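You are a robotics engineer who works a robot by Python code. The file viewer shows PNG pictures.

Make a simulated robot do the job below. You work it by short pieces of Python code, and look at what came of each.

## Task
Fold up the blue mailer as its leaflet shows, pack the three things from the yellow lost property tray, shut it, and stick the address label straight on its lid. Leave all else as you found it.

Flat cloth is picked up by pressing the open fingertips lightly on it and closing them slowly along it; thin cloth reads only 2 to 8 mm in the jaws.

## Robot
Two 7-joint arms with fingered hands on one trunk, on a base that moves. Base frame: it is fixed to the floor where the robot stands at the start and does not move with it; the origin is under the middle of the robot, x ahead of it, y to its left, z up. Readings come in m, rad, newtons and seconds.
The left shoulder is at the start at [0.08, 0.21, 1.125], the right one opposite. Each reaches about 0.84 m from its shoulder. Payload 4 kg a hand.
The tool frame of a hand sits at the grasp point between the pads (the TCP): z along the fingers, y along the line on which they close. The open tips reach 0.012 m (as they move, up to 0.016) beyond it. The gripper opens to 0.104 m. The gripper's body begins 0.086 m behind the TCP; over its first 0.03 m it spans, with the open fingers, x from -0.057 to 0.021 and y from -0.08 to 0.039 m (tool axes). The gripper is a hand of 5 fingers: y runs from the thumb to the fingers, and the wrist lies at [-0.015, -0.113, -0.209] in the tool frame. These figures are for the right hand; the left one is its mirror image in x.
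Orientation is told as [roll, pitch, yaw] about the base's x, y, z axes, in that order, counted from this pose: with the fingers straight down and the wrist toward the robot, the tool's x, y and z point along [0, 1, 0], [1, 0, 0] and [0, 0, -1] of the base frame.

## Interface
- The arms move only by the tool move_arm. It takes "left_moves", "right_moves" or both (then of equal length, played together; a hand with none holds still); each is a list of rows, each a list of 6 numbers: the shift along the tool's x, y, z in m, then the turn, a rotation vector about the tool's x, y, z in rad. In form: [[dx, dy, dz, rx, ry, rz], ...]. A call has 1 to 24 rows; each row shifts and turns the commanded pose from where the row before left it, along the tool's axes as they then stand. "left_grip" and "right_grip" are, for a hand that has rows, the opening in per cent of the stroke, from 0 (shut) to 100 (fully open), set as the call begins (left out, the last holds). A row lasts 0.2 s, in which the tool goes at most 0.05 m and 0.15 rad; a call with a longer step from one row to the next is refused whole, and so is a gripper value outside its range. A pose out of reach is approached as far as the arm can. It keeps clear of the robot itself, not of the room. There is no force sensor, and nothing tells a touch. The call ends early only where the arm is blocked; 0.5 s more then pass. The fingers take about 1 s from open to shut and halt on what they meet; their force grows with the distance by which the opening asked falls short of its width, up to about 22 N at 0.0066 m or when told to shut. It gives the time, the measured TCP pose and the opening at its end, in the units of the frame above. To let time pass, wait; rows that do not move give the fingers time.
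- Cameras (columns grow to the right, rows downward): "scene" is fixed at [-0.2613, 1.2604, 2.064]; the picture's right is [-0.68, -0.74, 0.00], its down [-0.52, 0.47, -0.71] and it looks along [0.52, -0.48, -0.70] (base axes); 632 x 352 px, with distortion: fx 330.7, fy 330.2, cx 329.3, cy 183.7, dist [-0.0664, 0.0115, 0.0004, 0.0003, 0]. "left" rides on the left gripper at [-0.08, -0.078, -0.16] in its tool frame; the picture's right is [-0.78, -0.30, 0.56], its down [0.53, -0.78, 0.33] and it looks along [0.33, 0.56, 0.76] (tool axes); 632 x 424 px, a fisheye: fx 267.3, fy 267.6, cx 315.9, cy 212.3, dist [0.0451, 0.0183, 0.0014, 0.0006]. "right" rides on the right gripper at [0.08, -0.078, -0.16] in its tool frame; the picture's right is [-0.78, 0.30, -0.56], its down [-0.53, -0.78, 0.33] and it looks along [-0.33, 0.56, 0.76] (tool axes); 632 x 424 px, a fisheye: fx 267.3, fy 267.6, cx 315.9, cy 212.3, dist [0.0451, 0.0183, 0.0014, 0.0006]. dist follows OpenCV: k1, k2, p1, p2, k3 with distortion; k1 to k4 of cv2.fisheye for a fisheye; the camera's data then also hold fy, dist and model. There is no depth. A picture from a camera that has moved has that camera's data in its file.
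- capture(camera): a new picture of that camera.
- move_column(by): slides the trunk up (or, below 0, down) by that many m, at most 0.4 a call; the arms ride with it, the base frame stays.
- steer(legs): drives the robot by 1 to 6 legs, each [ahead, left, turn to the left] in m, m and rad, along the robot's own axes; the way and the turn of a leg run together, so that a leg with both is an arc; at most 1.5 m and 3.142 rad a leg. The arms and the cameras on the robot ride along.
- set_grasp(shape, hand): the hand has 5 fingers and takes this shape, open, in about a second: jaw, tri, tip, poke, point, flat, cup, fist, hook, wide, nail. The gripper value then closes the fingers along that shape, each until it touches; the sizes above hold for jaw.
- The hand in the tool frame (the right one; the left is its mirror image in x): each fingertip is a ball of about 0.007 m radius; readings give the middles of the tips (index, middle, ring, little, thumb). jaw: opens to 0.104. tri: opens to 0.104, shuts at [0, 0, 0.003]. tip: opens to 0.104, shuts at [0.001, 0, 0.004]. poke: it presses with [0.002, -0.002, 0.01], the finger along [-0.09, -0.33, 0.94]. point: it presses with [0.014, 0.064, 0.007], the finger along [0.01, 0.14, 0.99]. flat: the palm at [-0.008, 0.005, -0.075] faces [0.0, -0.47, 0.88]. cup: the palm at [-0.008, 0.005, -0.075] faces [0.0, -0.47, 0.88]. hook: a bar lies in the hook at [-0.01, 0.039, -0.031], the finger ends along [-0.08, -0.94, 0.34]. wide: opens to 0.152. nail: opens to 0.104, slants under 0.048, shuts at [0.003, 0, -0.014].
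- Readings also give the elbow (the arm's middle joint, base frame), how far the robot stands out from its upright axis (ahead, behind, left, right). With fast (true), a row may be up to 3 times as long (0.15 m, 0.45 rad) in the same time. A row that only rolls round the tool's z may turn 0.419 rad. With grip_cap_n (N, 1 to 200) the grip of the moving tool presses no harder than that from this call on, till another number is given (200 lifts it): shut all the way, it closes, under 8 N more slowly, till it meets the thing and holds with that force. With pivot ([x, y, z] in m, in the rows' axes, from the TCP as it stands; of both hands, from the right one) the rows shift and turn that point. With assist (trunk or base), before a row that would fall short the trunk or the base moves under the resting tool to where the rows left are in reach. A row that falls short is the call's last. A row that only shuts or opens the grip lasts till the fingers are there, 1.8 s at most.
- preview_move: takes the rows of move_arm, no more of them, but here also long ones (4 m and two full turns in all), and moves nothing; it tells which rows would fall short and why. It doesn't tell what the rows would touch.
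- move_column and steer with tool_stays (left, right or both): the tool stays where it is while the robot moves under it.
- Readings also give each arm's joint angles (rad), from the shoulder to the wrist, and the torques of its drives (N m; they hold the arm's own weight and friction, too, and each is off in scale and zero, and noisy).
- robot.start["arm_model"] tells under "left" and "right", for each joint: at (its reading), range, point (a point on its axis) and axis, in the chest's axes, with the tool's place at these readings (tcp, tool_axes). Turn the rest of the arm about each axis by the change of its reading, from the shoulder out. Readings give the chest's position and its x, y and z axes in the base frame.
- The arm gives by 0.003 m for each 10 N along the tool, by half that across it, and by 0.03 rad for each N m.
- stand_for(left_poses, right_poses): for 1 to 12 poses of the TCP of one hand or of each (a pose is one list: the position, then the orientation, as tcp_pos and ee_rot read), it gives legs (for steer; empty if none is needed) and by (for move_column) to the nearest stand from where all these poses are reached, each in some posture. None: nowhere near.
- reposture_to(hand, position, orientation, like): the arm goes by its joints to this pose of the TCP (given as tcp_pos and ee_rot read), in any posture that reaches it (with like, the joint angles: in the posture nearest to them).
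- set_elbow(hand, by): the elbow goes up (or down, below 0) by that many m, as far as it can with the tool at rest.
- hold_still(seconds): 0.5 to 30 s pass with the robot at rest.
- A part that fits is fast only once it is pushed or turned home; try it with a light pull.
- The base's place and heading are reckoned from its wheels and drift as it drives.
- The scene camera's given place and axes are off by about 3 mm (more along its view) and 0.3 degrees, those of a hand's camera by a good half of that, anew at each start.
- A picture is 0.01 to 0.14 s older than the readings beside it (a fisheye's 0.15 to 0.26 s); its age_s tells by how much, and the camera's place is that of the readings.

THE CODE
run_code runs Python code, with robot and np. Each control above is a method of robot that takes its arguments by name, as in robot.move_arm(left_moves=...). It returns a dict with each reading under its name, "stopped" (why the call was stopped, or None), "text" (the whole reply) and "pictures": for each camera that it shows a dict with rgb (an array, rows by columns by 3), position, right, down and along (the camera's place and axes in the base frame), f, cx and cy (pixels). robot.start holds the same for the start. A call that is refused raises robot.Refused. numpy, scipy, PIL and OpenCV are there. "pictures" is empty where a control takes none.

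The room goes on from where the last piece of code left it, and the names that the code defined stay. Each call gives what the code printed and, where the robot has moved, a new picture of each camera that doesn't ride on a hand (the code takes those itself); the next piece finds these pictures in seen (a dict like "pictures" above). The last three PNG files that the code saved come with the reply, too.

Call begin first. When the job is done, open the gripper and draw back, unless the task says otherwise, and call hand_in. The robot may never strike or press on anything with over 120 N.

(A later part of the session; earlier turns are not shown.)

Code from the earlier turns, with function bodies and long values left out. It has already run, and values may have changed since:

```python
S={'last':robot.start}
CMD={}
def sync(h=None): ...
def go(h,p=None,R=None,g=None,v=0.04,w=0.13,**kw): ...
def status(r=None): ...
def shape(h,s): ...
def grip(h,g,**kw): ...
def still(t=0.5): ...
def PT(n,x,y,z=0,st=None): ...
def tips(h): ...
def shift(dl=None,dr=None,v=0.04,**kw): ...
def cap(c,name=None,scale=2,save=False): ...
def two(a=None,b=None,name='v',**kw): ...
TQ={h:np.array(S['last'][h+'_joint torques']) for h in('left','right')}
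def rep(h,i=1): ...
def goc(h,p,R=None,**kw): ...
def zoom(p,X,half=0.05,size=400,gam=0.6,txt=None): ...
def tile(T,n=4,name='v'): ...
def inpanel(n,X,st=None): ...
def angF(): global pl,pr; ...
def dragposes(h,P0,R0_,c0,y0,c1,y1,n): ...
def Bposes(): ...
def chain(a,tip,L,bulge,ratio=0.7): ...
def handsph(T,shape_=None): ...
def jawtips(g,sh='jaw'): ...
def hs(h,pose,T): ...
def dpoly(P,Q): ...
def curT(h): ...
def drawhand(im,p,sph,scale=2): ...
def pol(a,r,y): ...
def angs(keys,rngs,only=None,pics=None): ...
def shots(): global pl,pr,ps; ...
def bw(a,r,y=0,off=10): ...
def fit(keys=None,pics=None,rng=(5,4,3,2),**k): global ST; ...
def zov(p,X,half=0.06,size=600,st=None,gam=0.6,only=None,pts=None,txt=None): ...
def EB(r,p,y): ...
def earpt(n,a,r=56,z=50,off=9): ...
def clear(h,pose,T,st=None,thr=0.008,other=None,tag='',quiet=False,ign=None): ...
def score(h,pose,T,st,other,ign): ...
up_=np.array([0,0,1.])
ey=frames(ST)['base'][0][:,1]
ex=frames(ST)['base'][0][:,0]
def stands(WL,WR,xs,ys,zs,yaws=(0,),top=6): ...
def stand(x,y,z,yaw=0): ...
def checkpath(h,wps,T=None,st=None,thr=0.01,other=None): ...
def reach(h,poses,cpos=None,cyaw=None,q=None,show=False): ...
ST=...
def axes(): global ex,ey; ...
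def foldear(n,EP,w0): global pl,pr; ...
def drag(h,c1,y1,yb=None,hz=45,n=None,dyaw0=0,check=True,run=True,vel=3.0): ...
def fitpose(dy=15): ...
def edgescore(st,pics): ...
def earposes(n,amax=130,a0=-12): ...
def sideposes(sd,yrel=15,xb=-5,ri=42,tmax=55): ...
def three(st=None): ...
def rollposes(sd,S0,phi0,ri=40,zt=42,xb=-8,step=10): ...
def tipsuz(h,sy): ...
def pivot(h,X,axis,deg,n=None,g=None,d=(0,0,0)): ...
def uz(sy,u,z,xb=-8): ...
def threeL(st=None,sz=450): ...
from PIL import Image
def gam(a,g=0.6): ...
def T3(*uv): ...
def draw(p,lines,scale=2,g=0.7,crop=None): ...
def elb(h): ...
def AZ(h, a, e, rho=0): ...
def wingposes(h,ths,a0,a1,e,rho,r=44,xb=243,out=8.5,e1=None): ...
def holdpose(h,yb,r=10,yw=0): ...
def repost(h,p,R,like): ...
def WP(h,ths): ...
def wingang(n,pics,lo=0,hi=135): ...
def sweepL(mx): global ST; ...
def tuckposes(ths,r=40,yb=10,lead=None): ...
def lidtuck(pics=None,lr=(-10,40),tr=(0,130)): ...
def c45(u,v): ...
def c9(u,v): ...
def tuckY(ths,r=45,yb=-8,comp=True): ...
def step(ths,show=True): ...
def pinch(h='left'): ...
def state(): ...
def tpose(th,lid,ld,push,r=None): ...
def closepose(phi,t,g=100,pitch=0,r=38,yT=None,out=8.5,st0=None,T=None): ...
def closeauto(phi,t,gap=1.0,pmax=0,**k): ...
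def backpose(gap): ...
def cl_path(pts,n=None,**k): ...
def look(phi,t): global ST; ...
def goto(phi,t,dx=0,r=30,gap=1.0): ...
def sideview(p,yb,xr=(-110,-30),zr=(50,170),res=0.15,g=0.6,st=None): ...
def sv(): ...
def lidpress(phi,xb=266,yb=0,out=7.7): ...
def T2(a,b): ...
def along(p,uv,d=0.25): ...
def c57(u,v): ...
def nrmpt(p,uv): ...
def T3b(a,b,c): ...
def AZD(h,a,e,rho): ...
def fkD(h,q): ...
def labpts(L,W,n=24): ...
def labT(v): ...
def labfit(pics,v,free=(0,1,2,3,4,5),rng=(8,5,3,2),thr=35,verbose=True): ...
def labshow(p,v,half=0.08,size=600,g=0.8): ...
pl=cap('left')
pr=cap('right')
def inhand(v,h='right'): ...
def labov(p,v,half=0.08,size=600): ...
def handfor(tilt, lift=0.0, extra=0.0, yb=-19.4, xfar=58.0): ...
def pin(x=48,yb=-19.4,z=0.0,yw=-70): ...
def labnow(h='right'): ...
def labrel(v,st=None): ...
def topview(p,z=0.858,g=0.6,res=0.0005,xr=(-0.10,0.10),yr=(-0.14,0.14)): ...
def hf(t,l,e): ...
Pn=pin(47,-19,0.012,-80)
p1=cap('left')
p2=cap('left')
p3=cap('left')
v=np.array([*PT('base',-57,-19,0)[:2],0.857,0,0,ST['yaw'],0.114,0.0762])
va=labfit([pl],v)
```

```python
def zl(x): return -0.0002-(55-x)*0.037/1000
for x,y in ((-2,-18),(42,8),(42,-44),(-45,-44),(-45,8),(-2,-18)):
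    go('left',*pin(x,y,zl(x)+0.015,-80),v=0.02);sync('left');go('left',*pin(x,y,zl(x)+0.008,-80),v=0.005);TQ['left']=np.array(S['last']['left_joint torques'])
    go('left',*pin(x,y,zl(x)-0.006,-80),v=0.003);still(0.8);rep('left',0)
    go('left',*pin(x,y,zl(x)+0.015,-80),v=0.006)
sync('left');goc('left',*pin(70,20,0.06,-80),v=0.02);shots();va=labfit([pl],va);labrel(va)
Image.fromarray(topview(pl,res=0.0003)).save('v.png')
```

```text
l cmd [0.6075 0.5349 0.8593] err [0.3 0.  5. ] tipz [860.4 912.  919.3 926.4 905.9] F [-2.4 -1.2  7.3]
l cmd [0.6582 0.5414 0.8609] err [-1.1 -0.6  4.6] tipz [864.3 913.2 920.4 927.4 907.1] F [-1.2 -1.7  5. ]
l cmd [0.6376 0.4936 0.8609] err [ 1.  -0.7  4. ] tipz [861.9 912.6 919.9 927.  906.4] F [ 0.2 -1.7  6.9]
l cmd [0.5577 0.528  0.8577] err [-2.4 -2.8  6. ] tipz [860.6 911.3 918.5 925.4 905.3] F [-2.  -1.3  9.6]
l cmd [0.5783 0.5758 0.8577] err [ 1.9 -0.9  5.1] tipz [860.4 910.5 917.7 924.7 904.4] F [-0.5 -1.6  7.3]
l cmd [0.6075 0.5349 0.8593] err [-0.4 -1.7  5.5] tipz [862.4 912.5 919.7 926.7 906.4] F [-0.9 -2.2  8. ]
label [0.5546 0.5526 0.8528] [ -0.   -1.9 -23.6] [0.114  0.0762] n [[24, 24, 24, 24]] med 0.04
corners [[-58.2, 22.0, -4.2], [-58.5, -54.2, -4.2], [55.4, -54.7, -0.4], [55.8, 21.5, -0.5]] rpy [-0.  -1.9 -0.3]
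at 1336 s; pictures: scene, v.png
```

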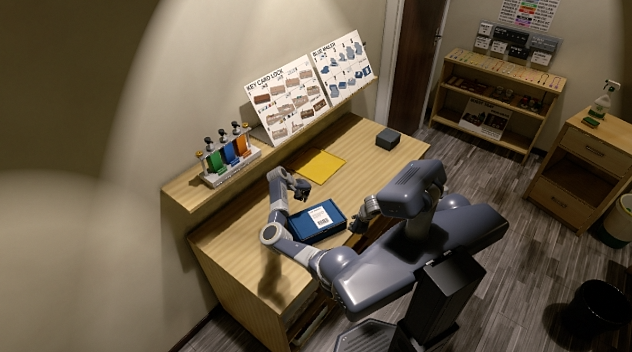

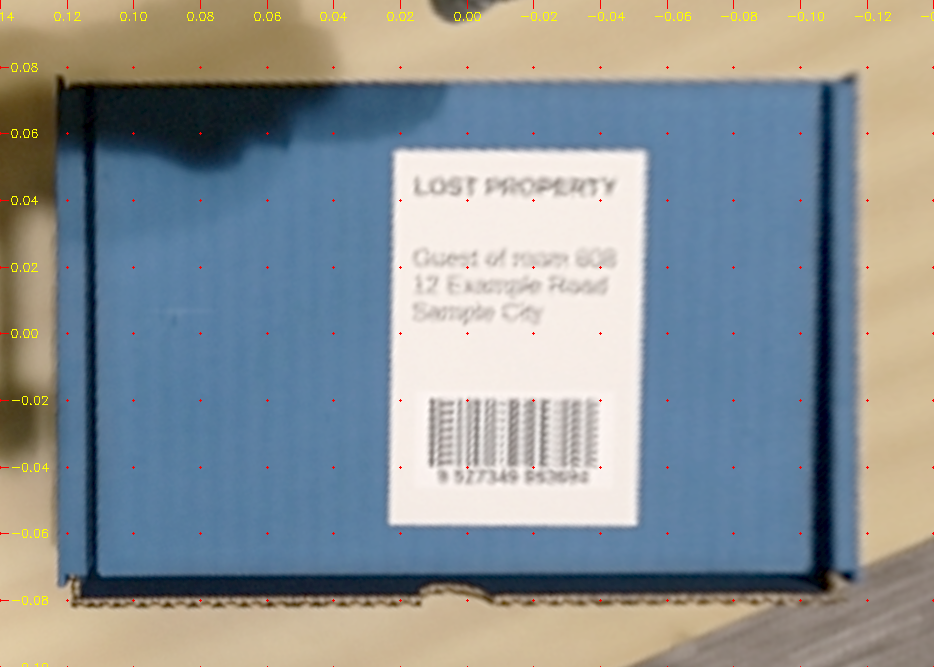

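```python
for x,y,d in ((46,-18,8),(20,10,8),(-22,10,7),(-48,-18,6.5),(-22,-45,7),(20,-45,8),(20,-18,8),(-22,-18,7),(-2,-18,11)):
    go('left',*pin(x,y,zl(x)+0.015,-80),v=0.02);sync('left');go('left',*pin(x,y,zl(x)+0.008,-80),v=0.005);TQ['left']=np.array(S['last']['left_joint torques'])
    go('left',*pin(x,y,zl(x)-d/1000,-80),v=0.003);still(2.0 if d>10 else 0.6);rep('left',0)
    go('left',*pin(x,y,zl(x)+0.015,-80),v=0.006)
sync('left');goc('left',*pin(70,20,0.06,-80),v=0.02);shots();va=labfit([pl],va);labrel(va);A_=topview(pl,res=0.0003)
Image.fromarray(A_).save('v.png')
```

```text
l cmd [0.6516 0.5159 0.8591] err [ 0.4 -1.5  4.5] tipz [861.9 911.3 918.5 925.5 905.2] F [-1.6 -2.6  9.7]
l cmd [0.6388 0.5519 0.8581] err [ 1.  -1.8  6.4] tipz [862.6 912.2 919.4 926.3 906.1] F [-1.1 -2.   9.5]
l cmd [0.6002 0.5685 0.8576] err [ 0.6 -0.9  5.3] tipz [861.1 910.6 917.8 924.8 904.5] F [-2.9 -1.3  9.3]
l cmd [0.5653 0.5531 0.8571] err [ 0.6 -3.3  4.7] tipz [859.5 909.5 916.7 923.6 903.4] F [-0.8 -2.1  8.5]
l cmd [0.5785 0.518  0.8576] err [-1.7 -0.6  4.6] tipz [860.5 909.9 917.1 924.1 903.8] F [-1.5 -2.4  8.7]
l cmd [0.617  0.5014 0.8581] err [-0.4 -2.8  6.8] tipz [862.2 912.6 919.9 926.9 906.4] F [-2.  -1.9  7.9]
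l cmd [0.6277 0.5262 0.8581] err [-0.  -0.5  6.4] tipz [862.4 912.2 919.3 926.3 906.1] F [-0.1 -1.4 11. ]
l cmd [0.5891 0.5428 0.8576] err [ 1.  -2.7  6.5] tipz [862.4 911.8 918.9 925.8 905.7] F [-0.2 -1.2  9.7]
l cmd [0.6075 0.5349 0.8543] err [-0.6 -1.2 10.1] tipz [861.4 912.1 919.3 926.2 905.9] F [-2.8 -1.7 17.6]
label [0.5552 0.5511 0.8538] [ -0.   -1.8 -23.6] [0.114  0.0762] n [[24, 24, 24, 24]] med 0.19
corners [[-57.1, 20.8, -3.2], [-57.4, -55.4, -3.1], [56.5, -55.9, 0.5], [56.9, 20.3, 0.5]] rpy [-0.  -1.8 -0.3]
at 1386 s; pictures: scene, v.png
```

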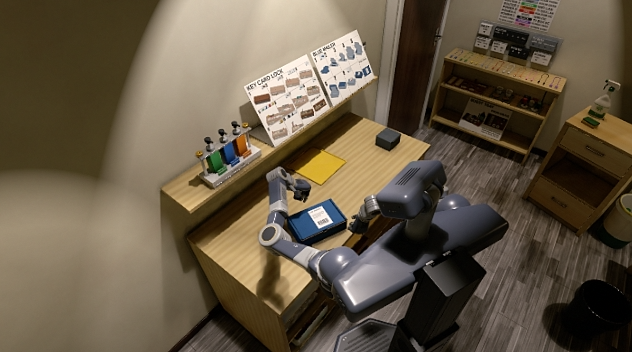

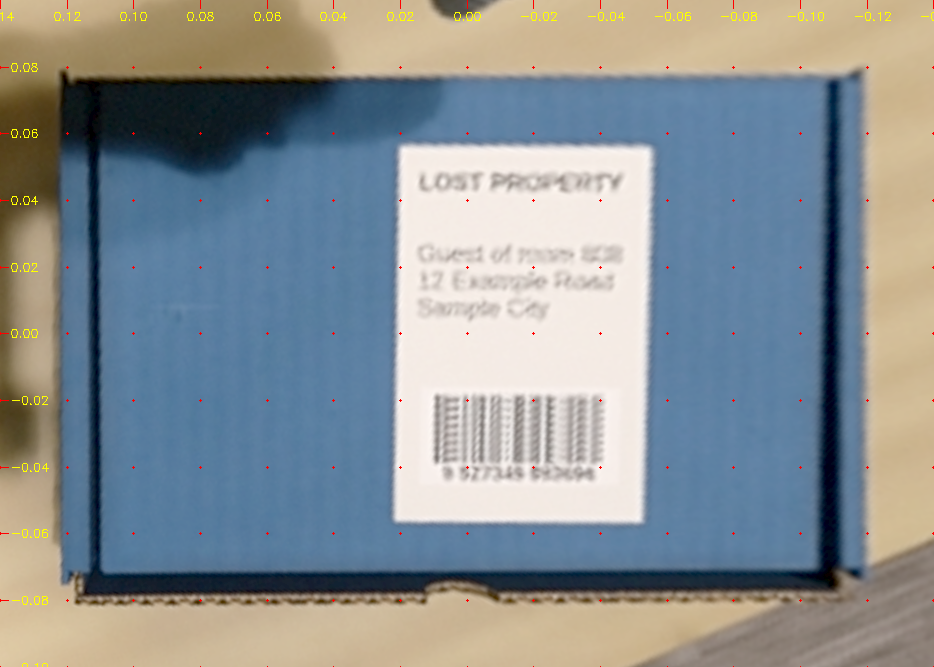

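```python
status()
print(CMD)
```

```text
  L [0.6892 0.5438 0.9285] rpy [   0.3    0.1 -103.1] err [0.5 2.5 0.9] 0.4 poke 0.0001 q [ 0.28  1.34 -1.22  0.68  1.71 -1.28 -1.1 ]
  R [0.4494 0.482  0.8987] rpy [-16.7  55.3 136.8] err [-0.4  0.9 -0.2] 0.4 tip 0.0099 q [ 0.63  1.07 -1.63  2.    0.78 -1.52 -1.7 ]
{'left': (array([0.6887, 0.5413, 0.9276]), array([[ 0.9732, -0.23  ,  0.    ],
       [-0.23  , -0.9732,  0.    ],
       [ 0.    , -0.    , -1.    ]])), 'right': (array([0.4498, 0.4812, 0.8989]), array([[-0.4773, -0.4167,  0.7737],
       [-0.863 ,  0.3881, -0.3234],
       [-0.1656, -0.822 , -0.5448]]))}
at 1386 s; pictures: none, as the robot has not moved
```

```python
shift(dl=np.array([0,0,0.10]),dr=np.array([-0.02,0.0,0.07]))
status()
shots()
two()
```

```text
L [0.6892 0.5426 1.03  ] rpy [   0.3    0.1 -103.1] err [0.5 1.2 2.4] 0.4 poke 0.0001 q [ 0.27  1.51 -1.16  0.69  1.74 -1.42 -1.  ]
  R [0.429  0.4826 0.9677] rpy [-16.7  55.3 136.9] err [-0.7  1.5 -1.2] 0.3 tip 0.0099 q [ 0.6   1.18 -1.44  2.12  0.96 -1.7  -1.65]
at 1388 s; pictures: scene, v.png
```

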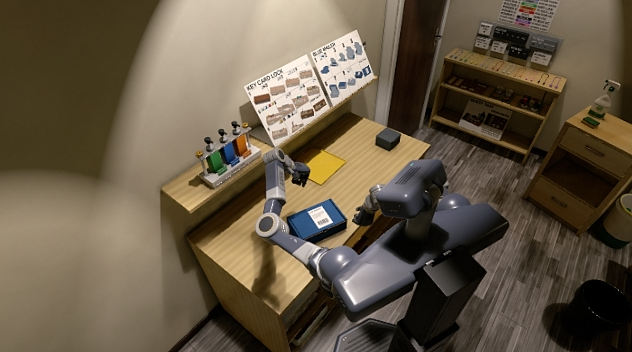

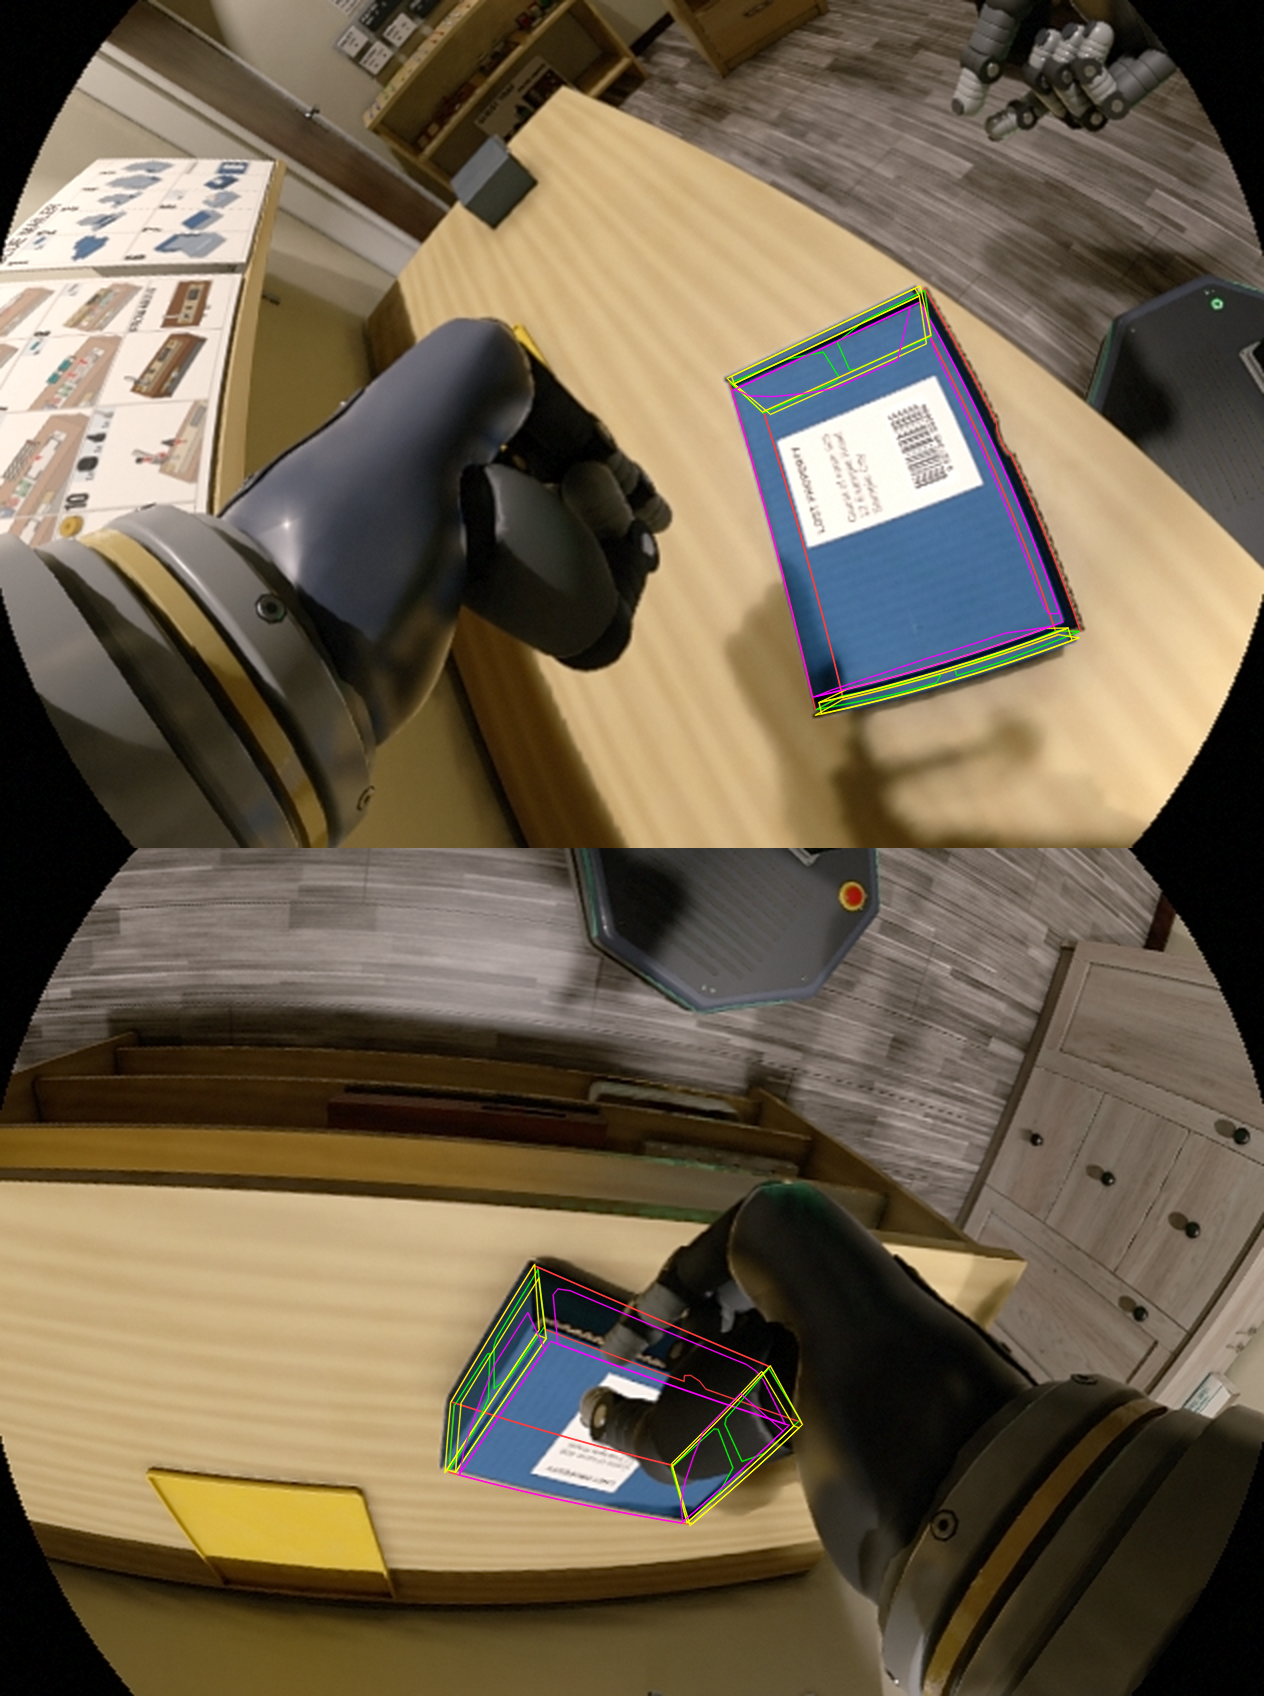

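```python
shift(dl=np.array([-0.04,0.03,0.03]),dr=np.array([-0.01,-0.03,0.04]))
shape('left','point'); shape('left','jaw'); grip('left',100)
shape('right','jaw'); grip('right',100)
status()
robot.hold_still(seconds=8)
shots()
from PIL import Image
a=Image.fromarray(pl['rgb']).resize((1264,848),Image.LANCZOS); b=Image.fromarray(pr['rgb']).resize((1264,848),Image.LANCZOS)
im=Image.new('RGB',(1264,1696)); im.paste(a,(0,0)); im.paste(b,(0,848)); im.save('final.png')
```

```text
L [0.6499 0.5731 1.0604] rpy [   0.3    0.1 -103.1] err [1.2 1.8 2.8] 0.4 jaw 0.0955 q [ 0.44  1.53 -1.18  1.01  1.79 -1.44 -0.82]
  R [0.421  0.4513 1.0079] rpy [-16.7  55.3 136.9] err [ 1.3  0.1 -1. ] 0.3 jaw 0.1018 q [ 0.7   1.29 -1.3   2.15  1.14 -1.74 -1.72]
at 1402 s; pictures: scene, final.png
```

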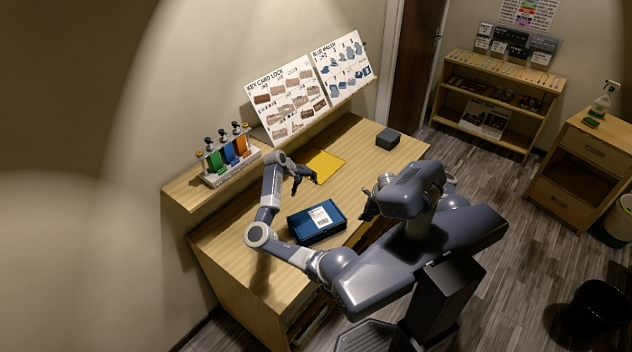

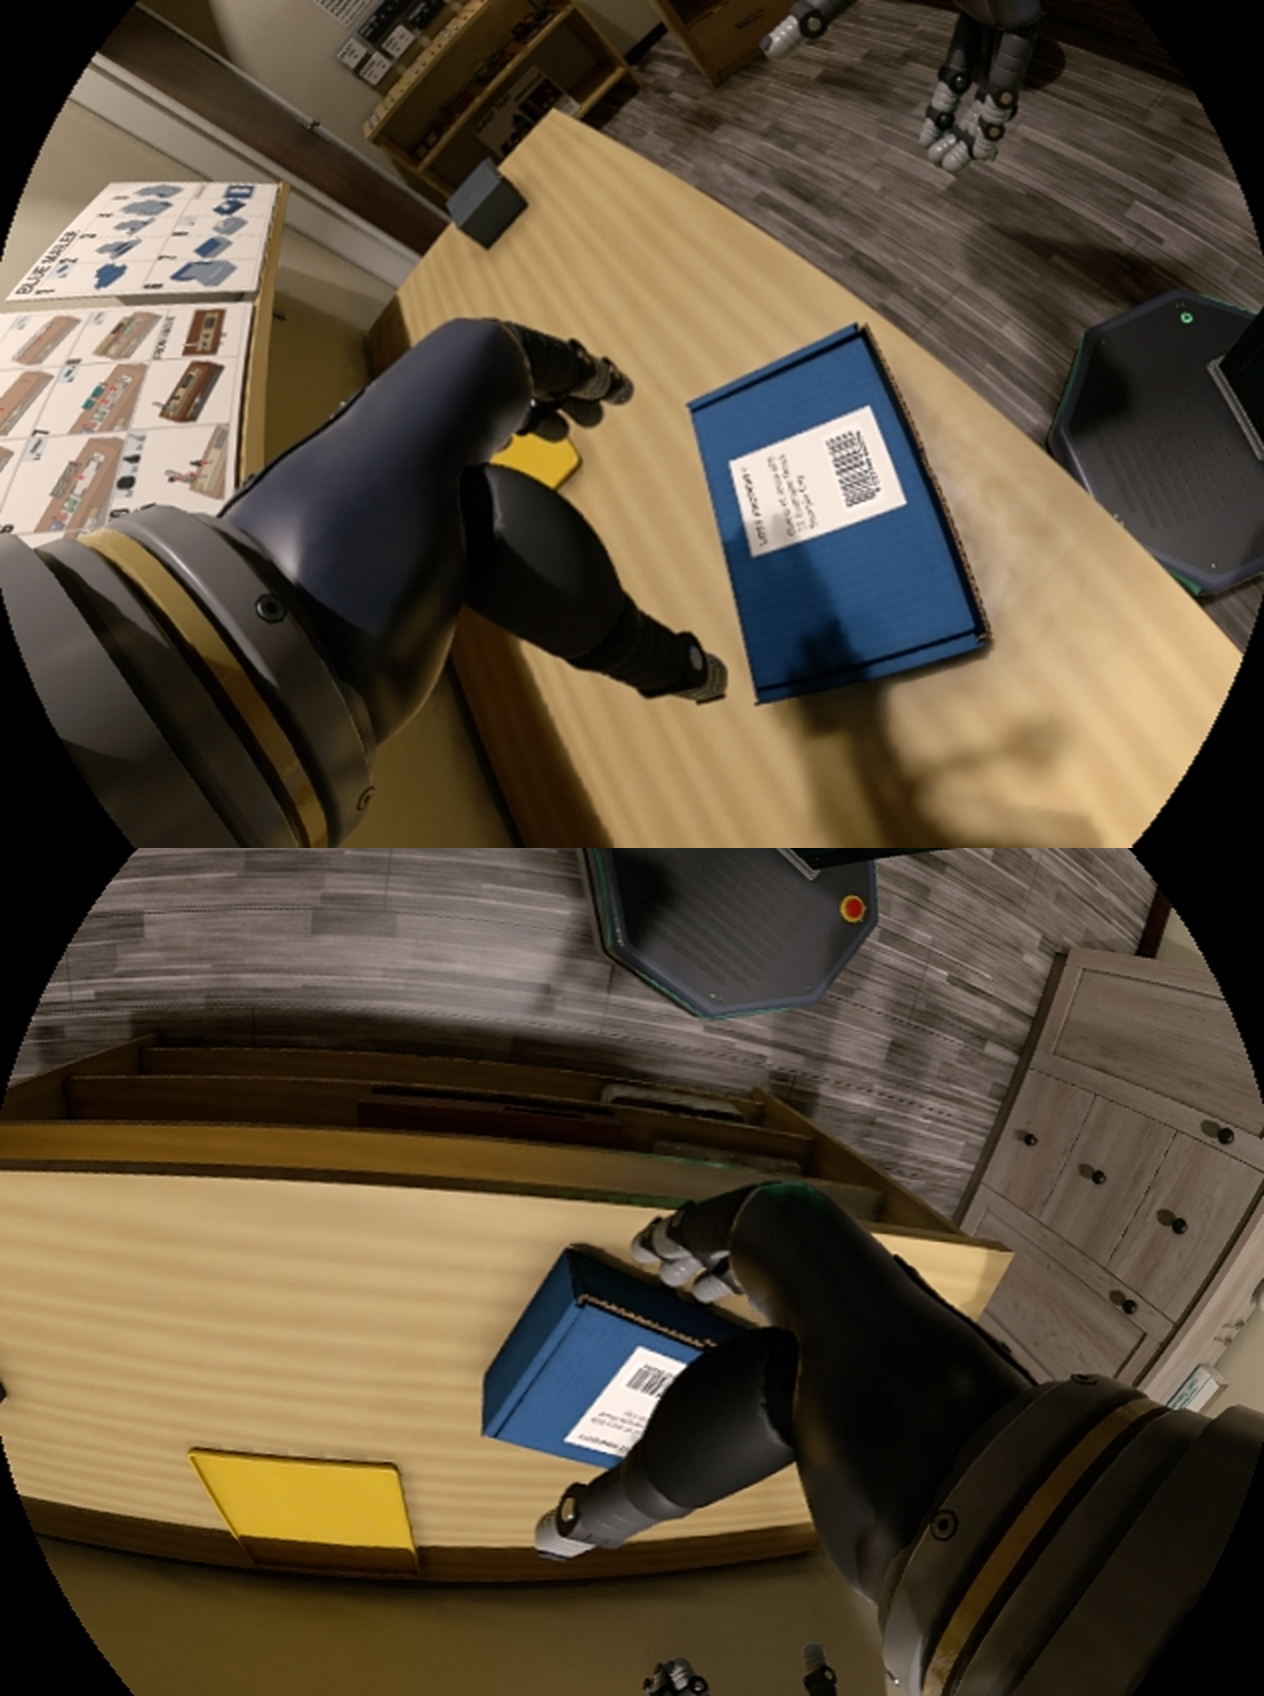

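Request:
hand_in()

```text
Handed in.
```

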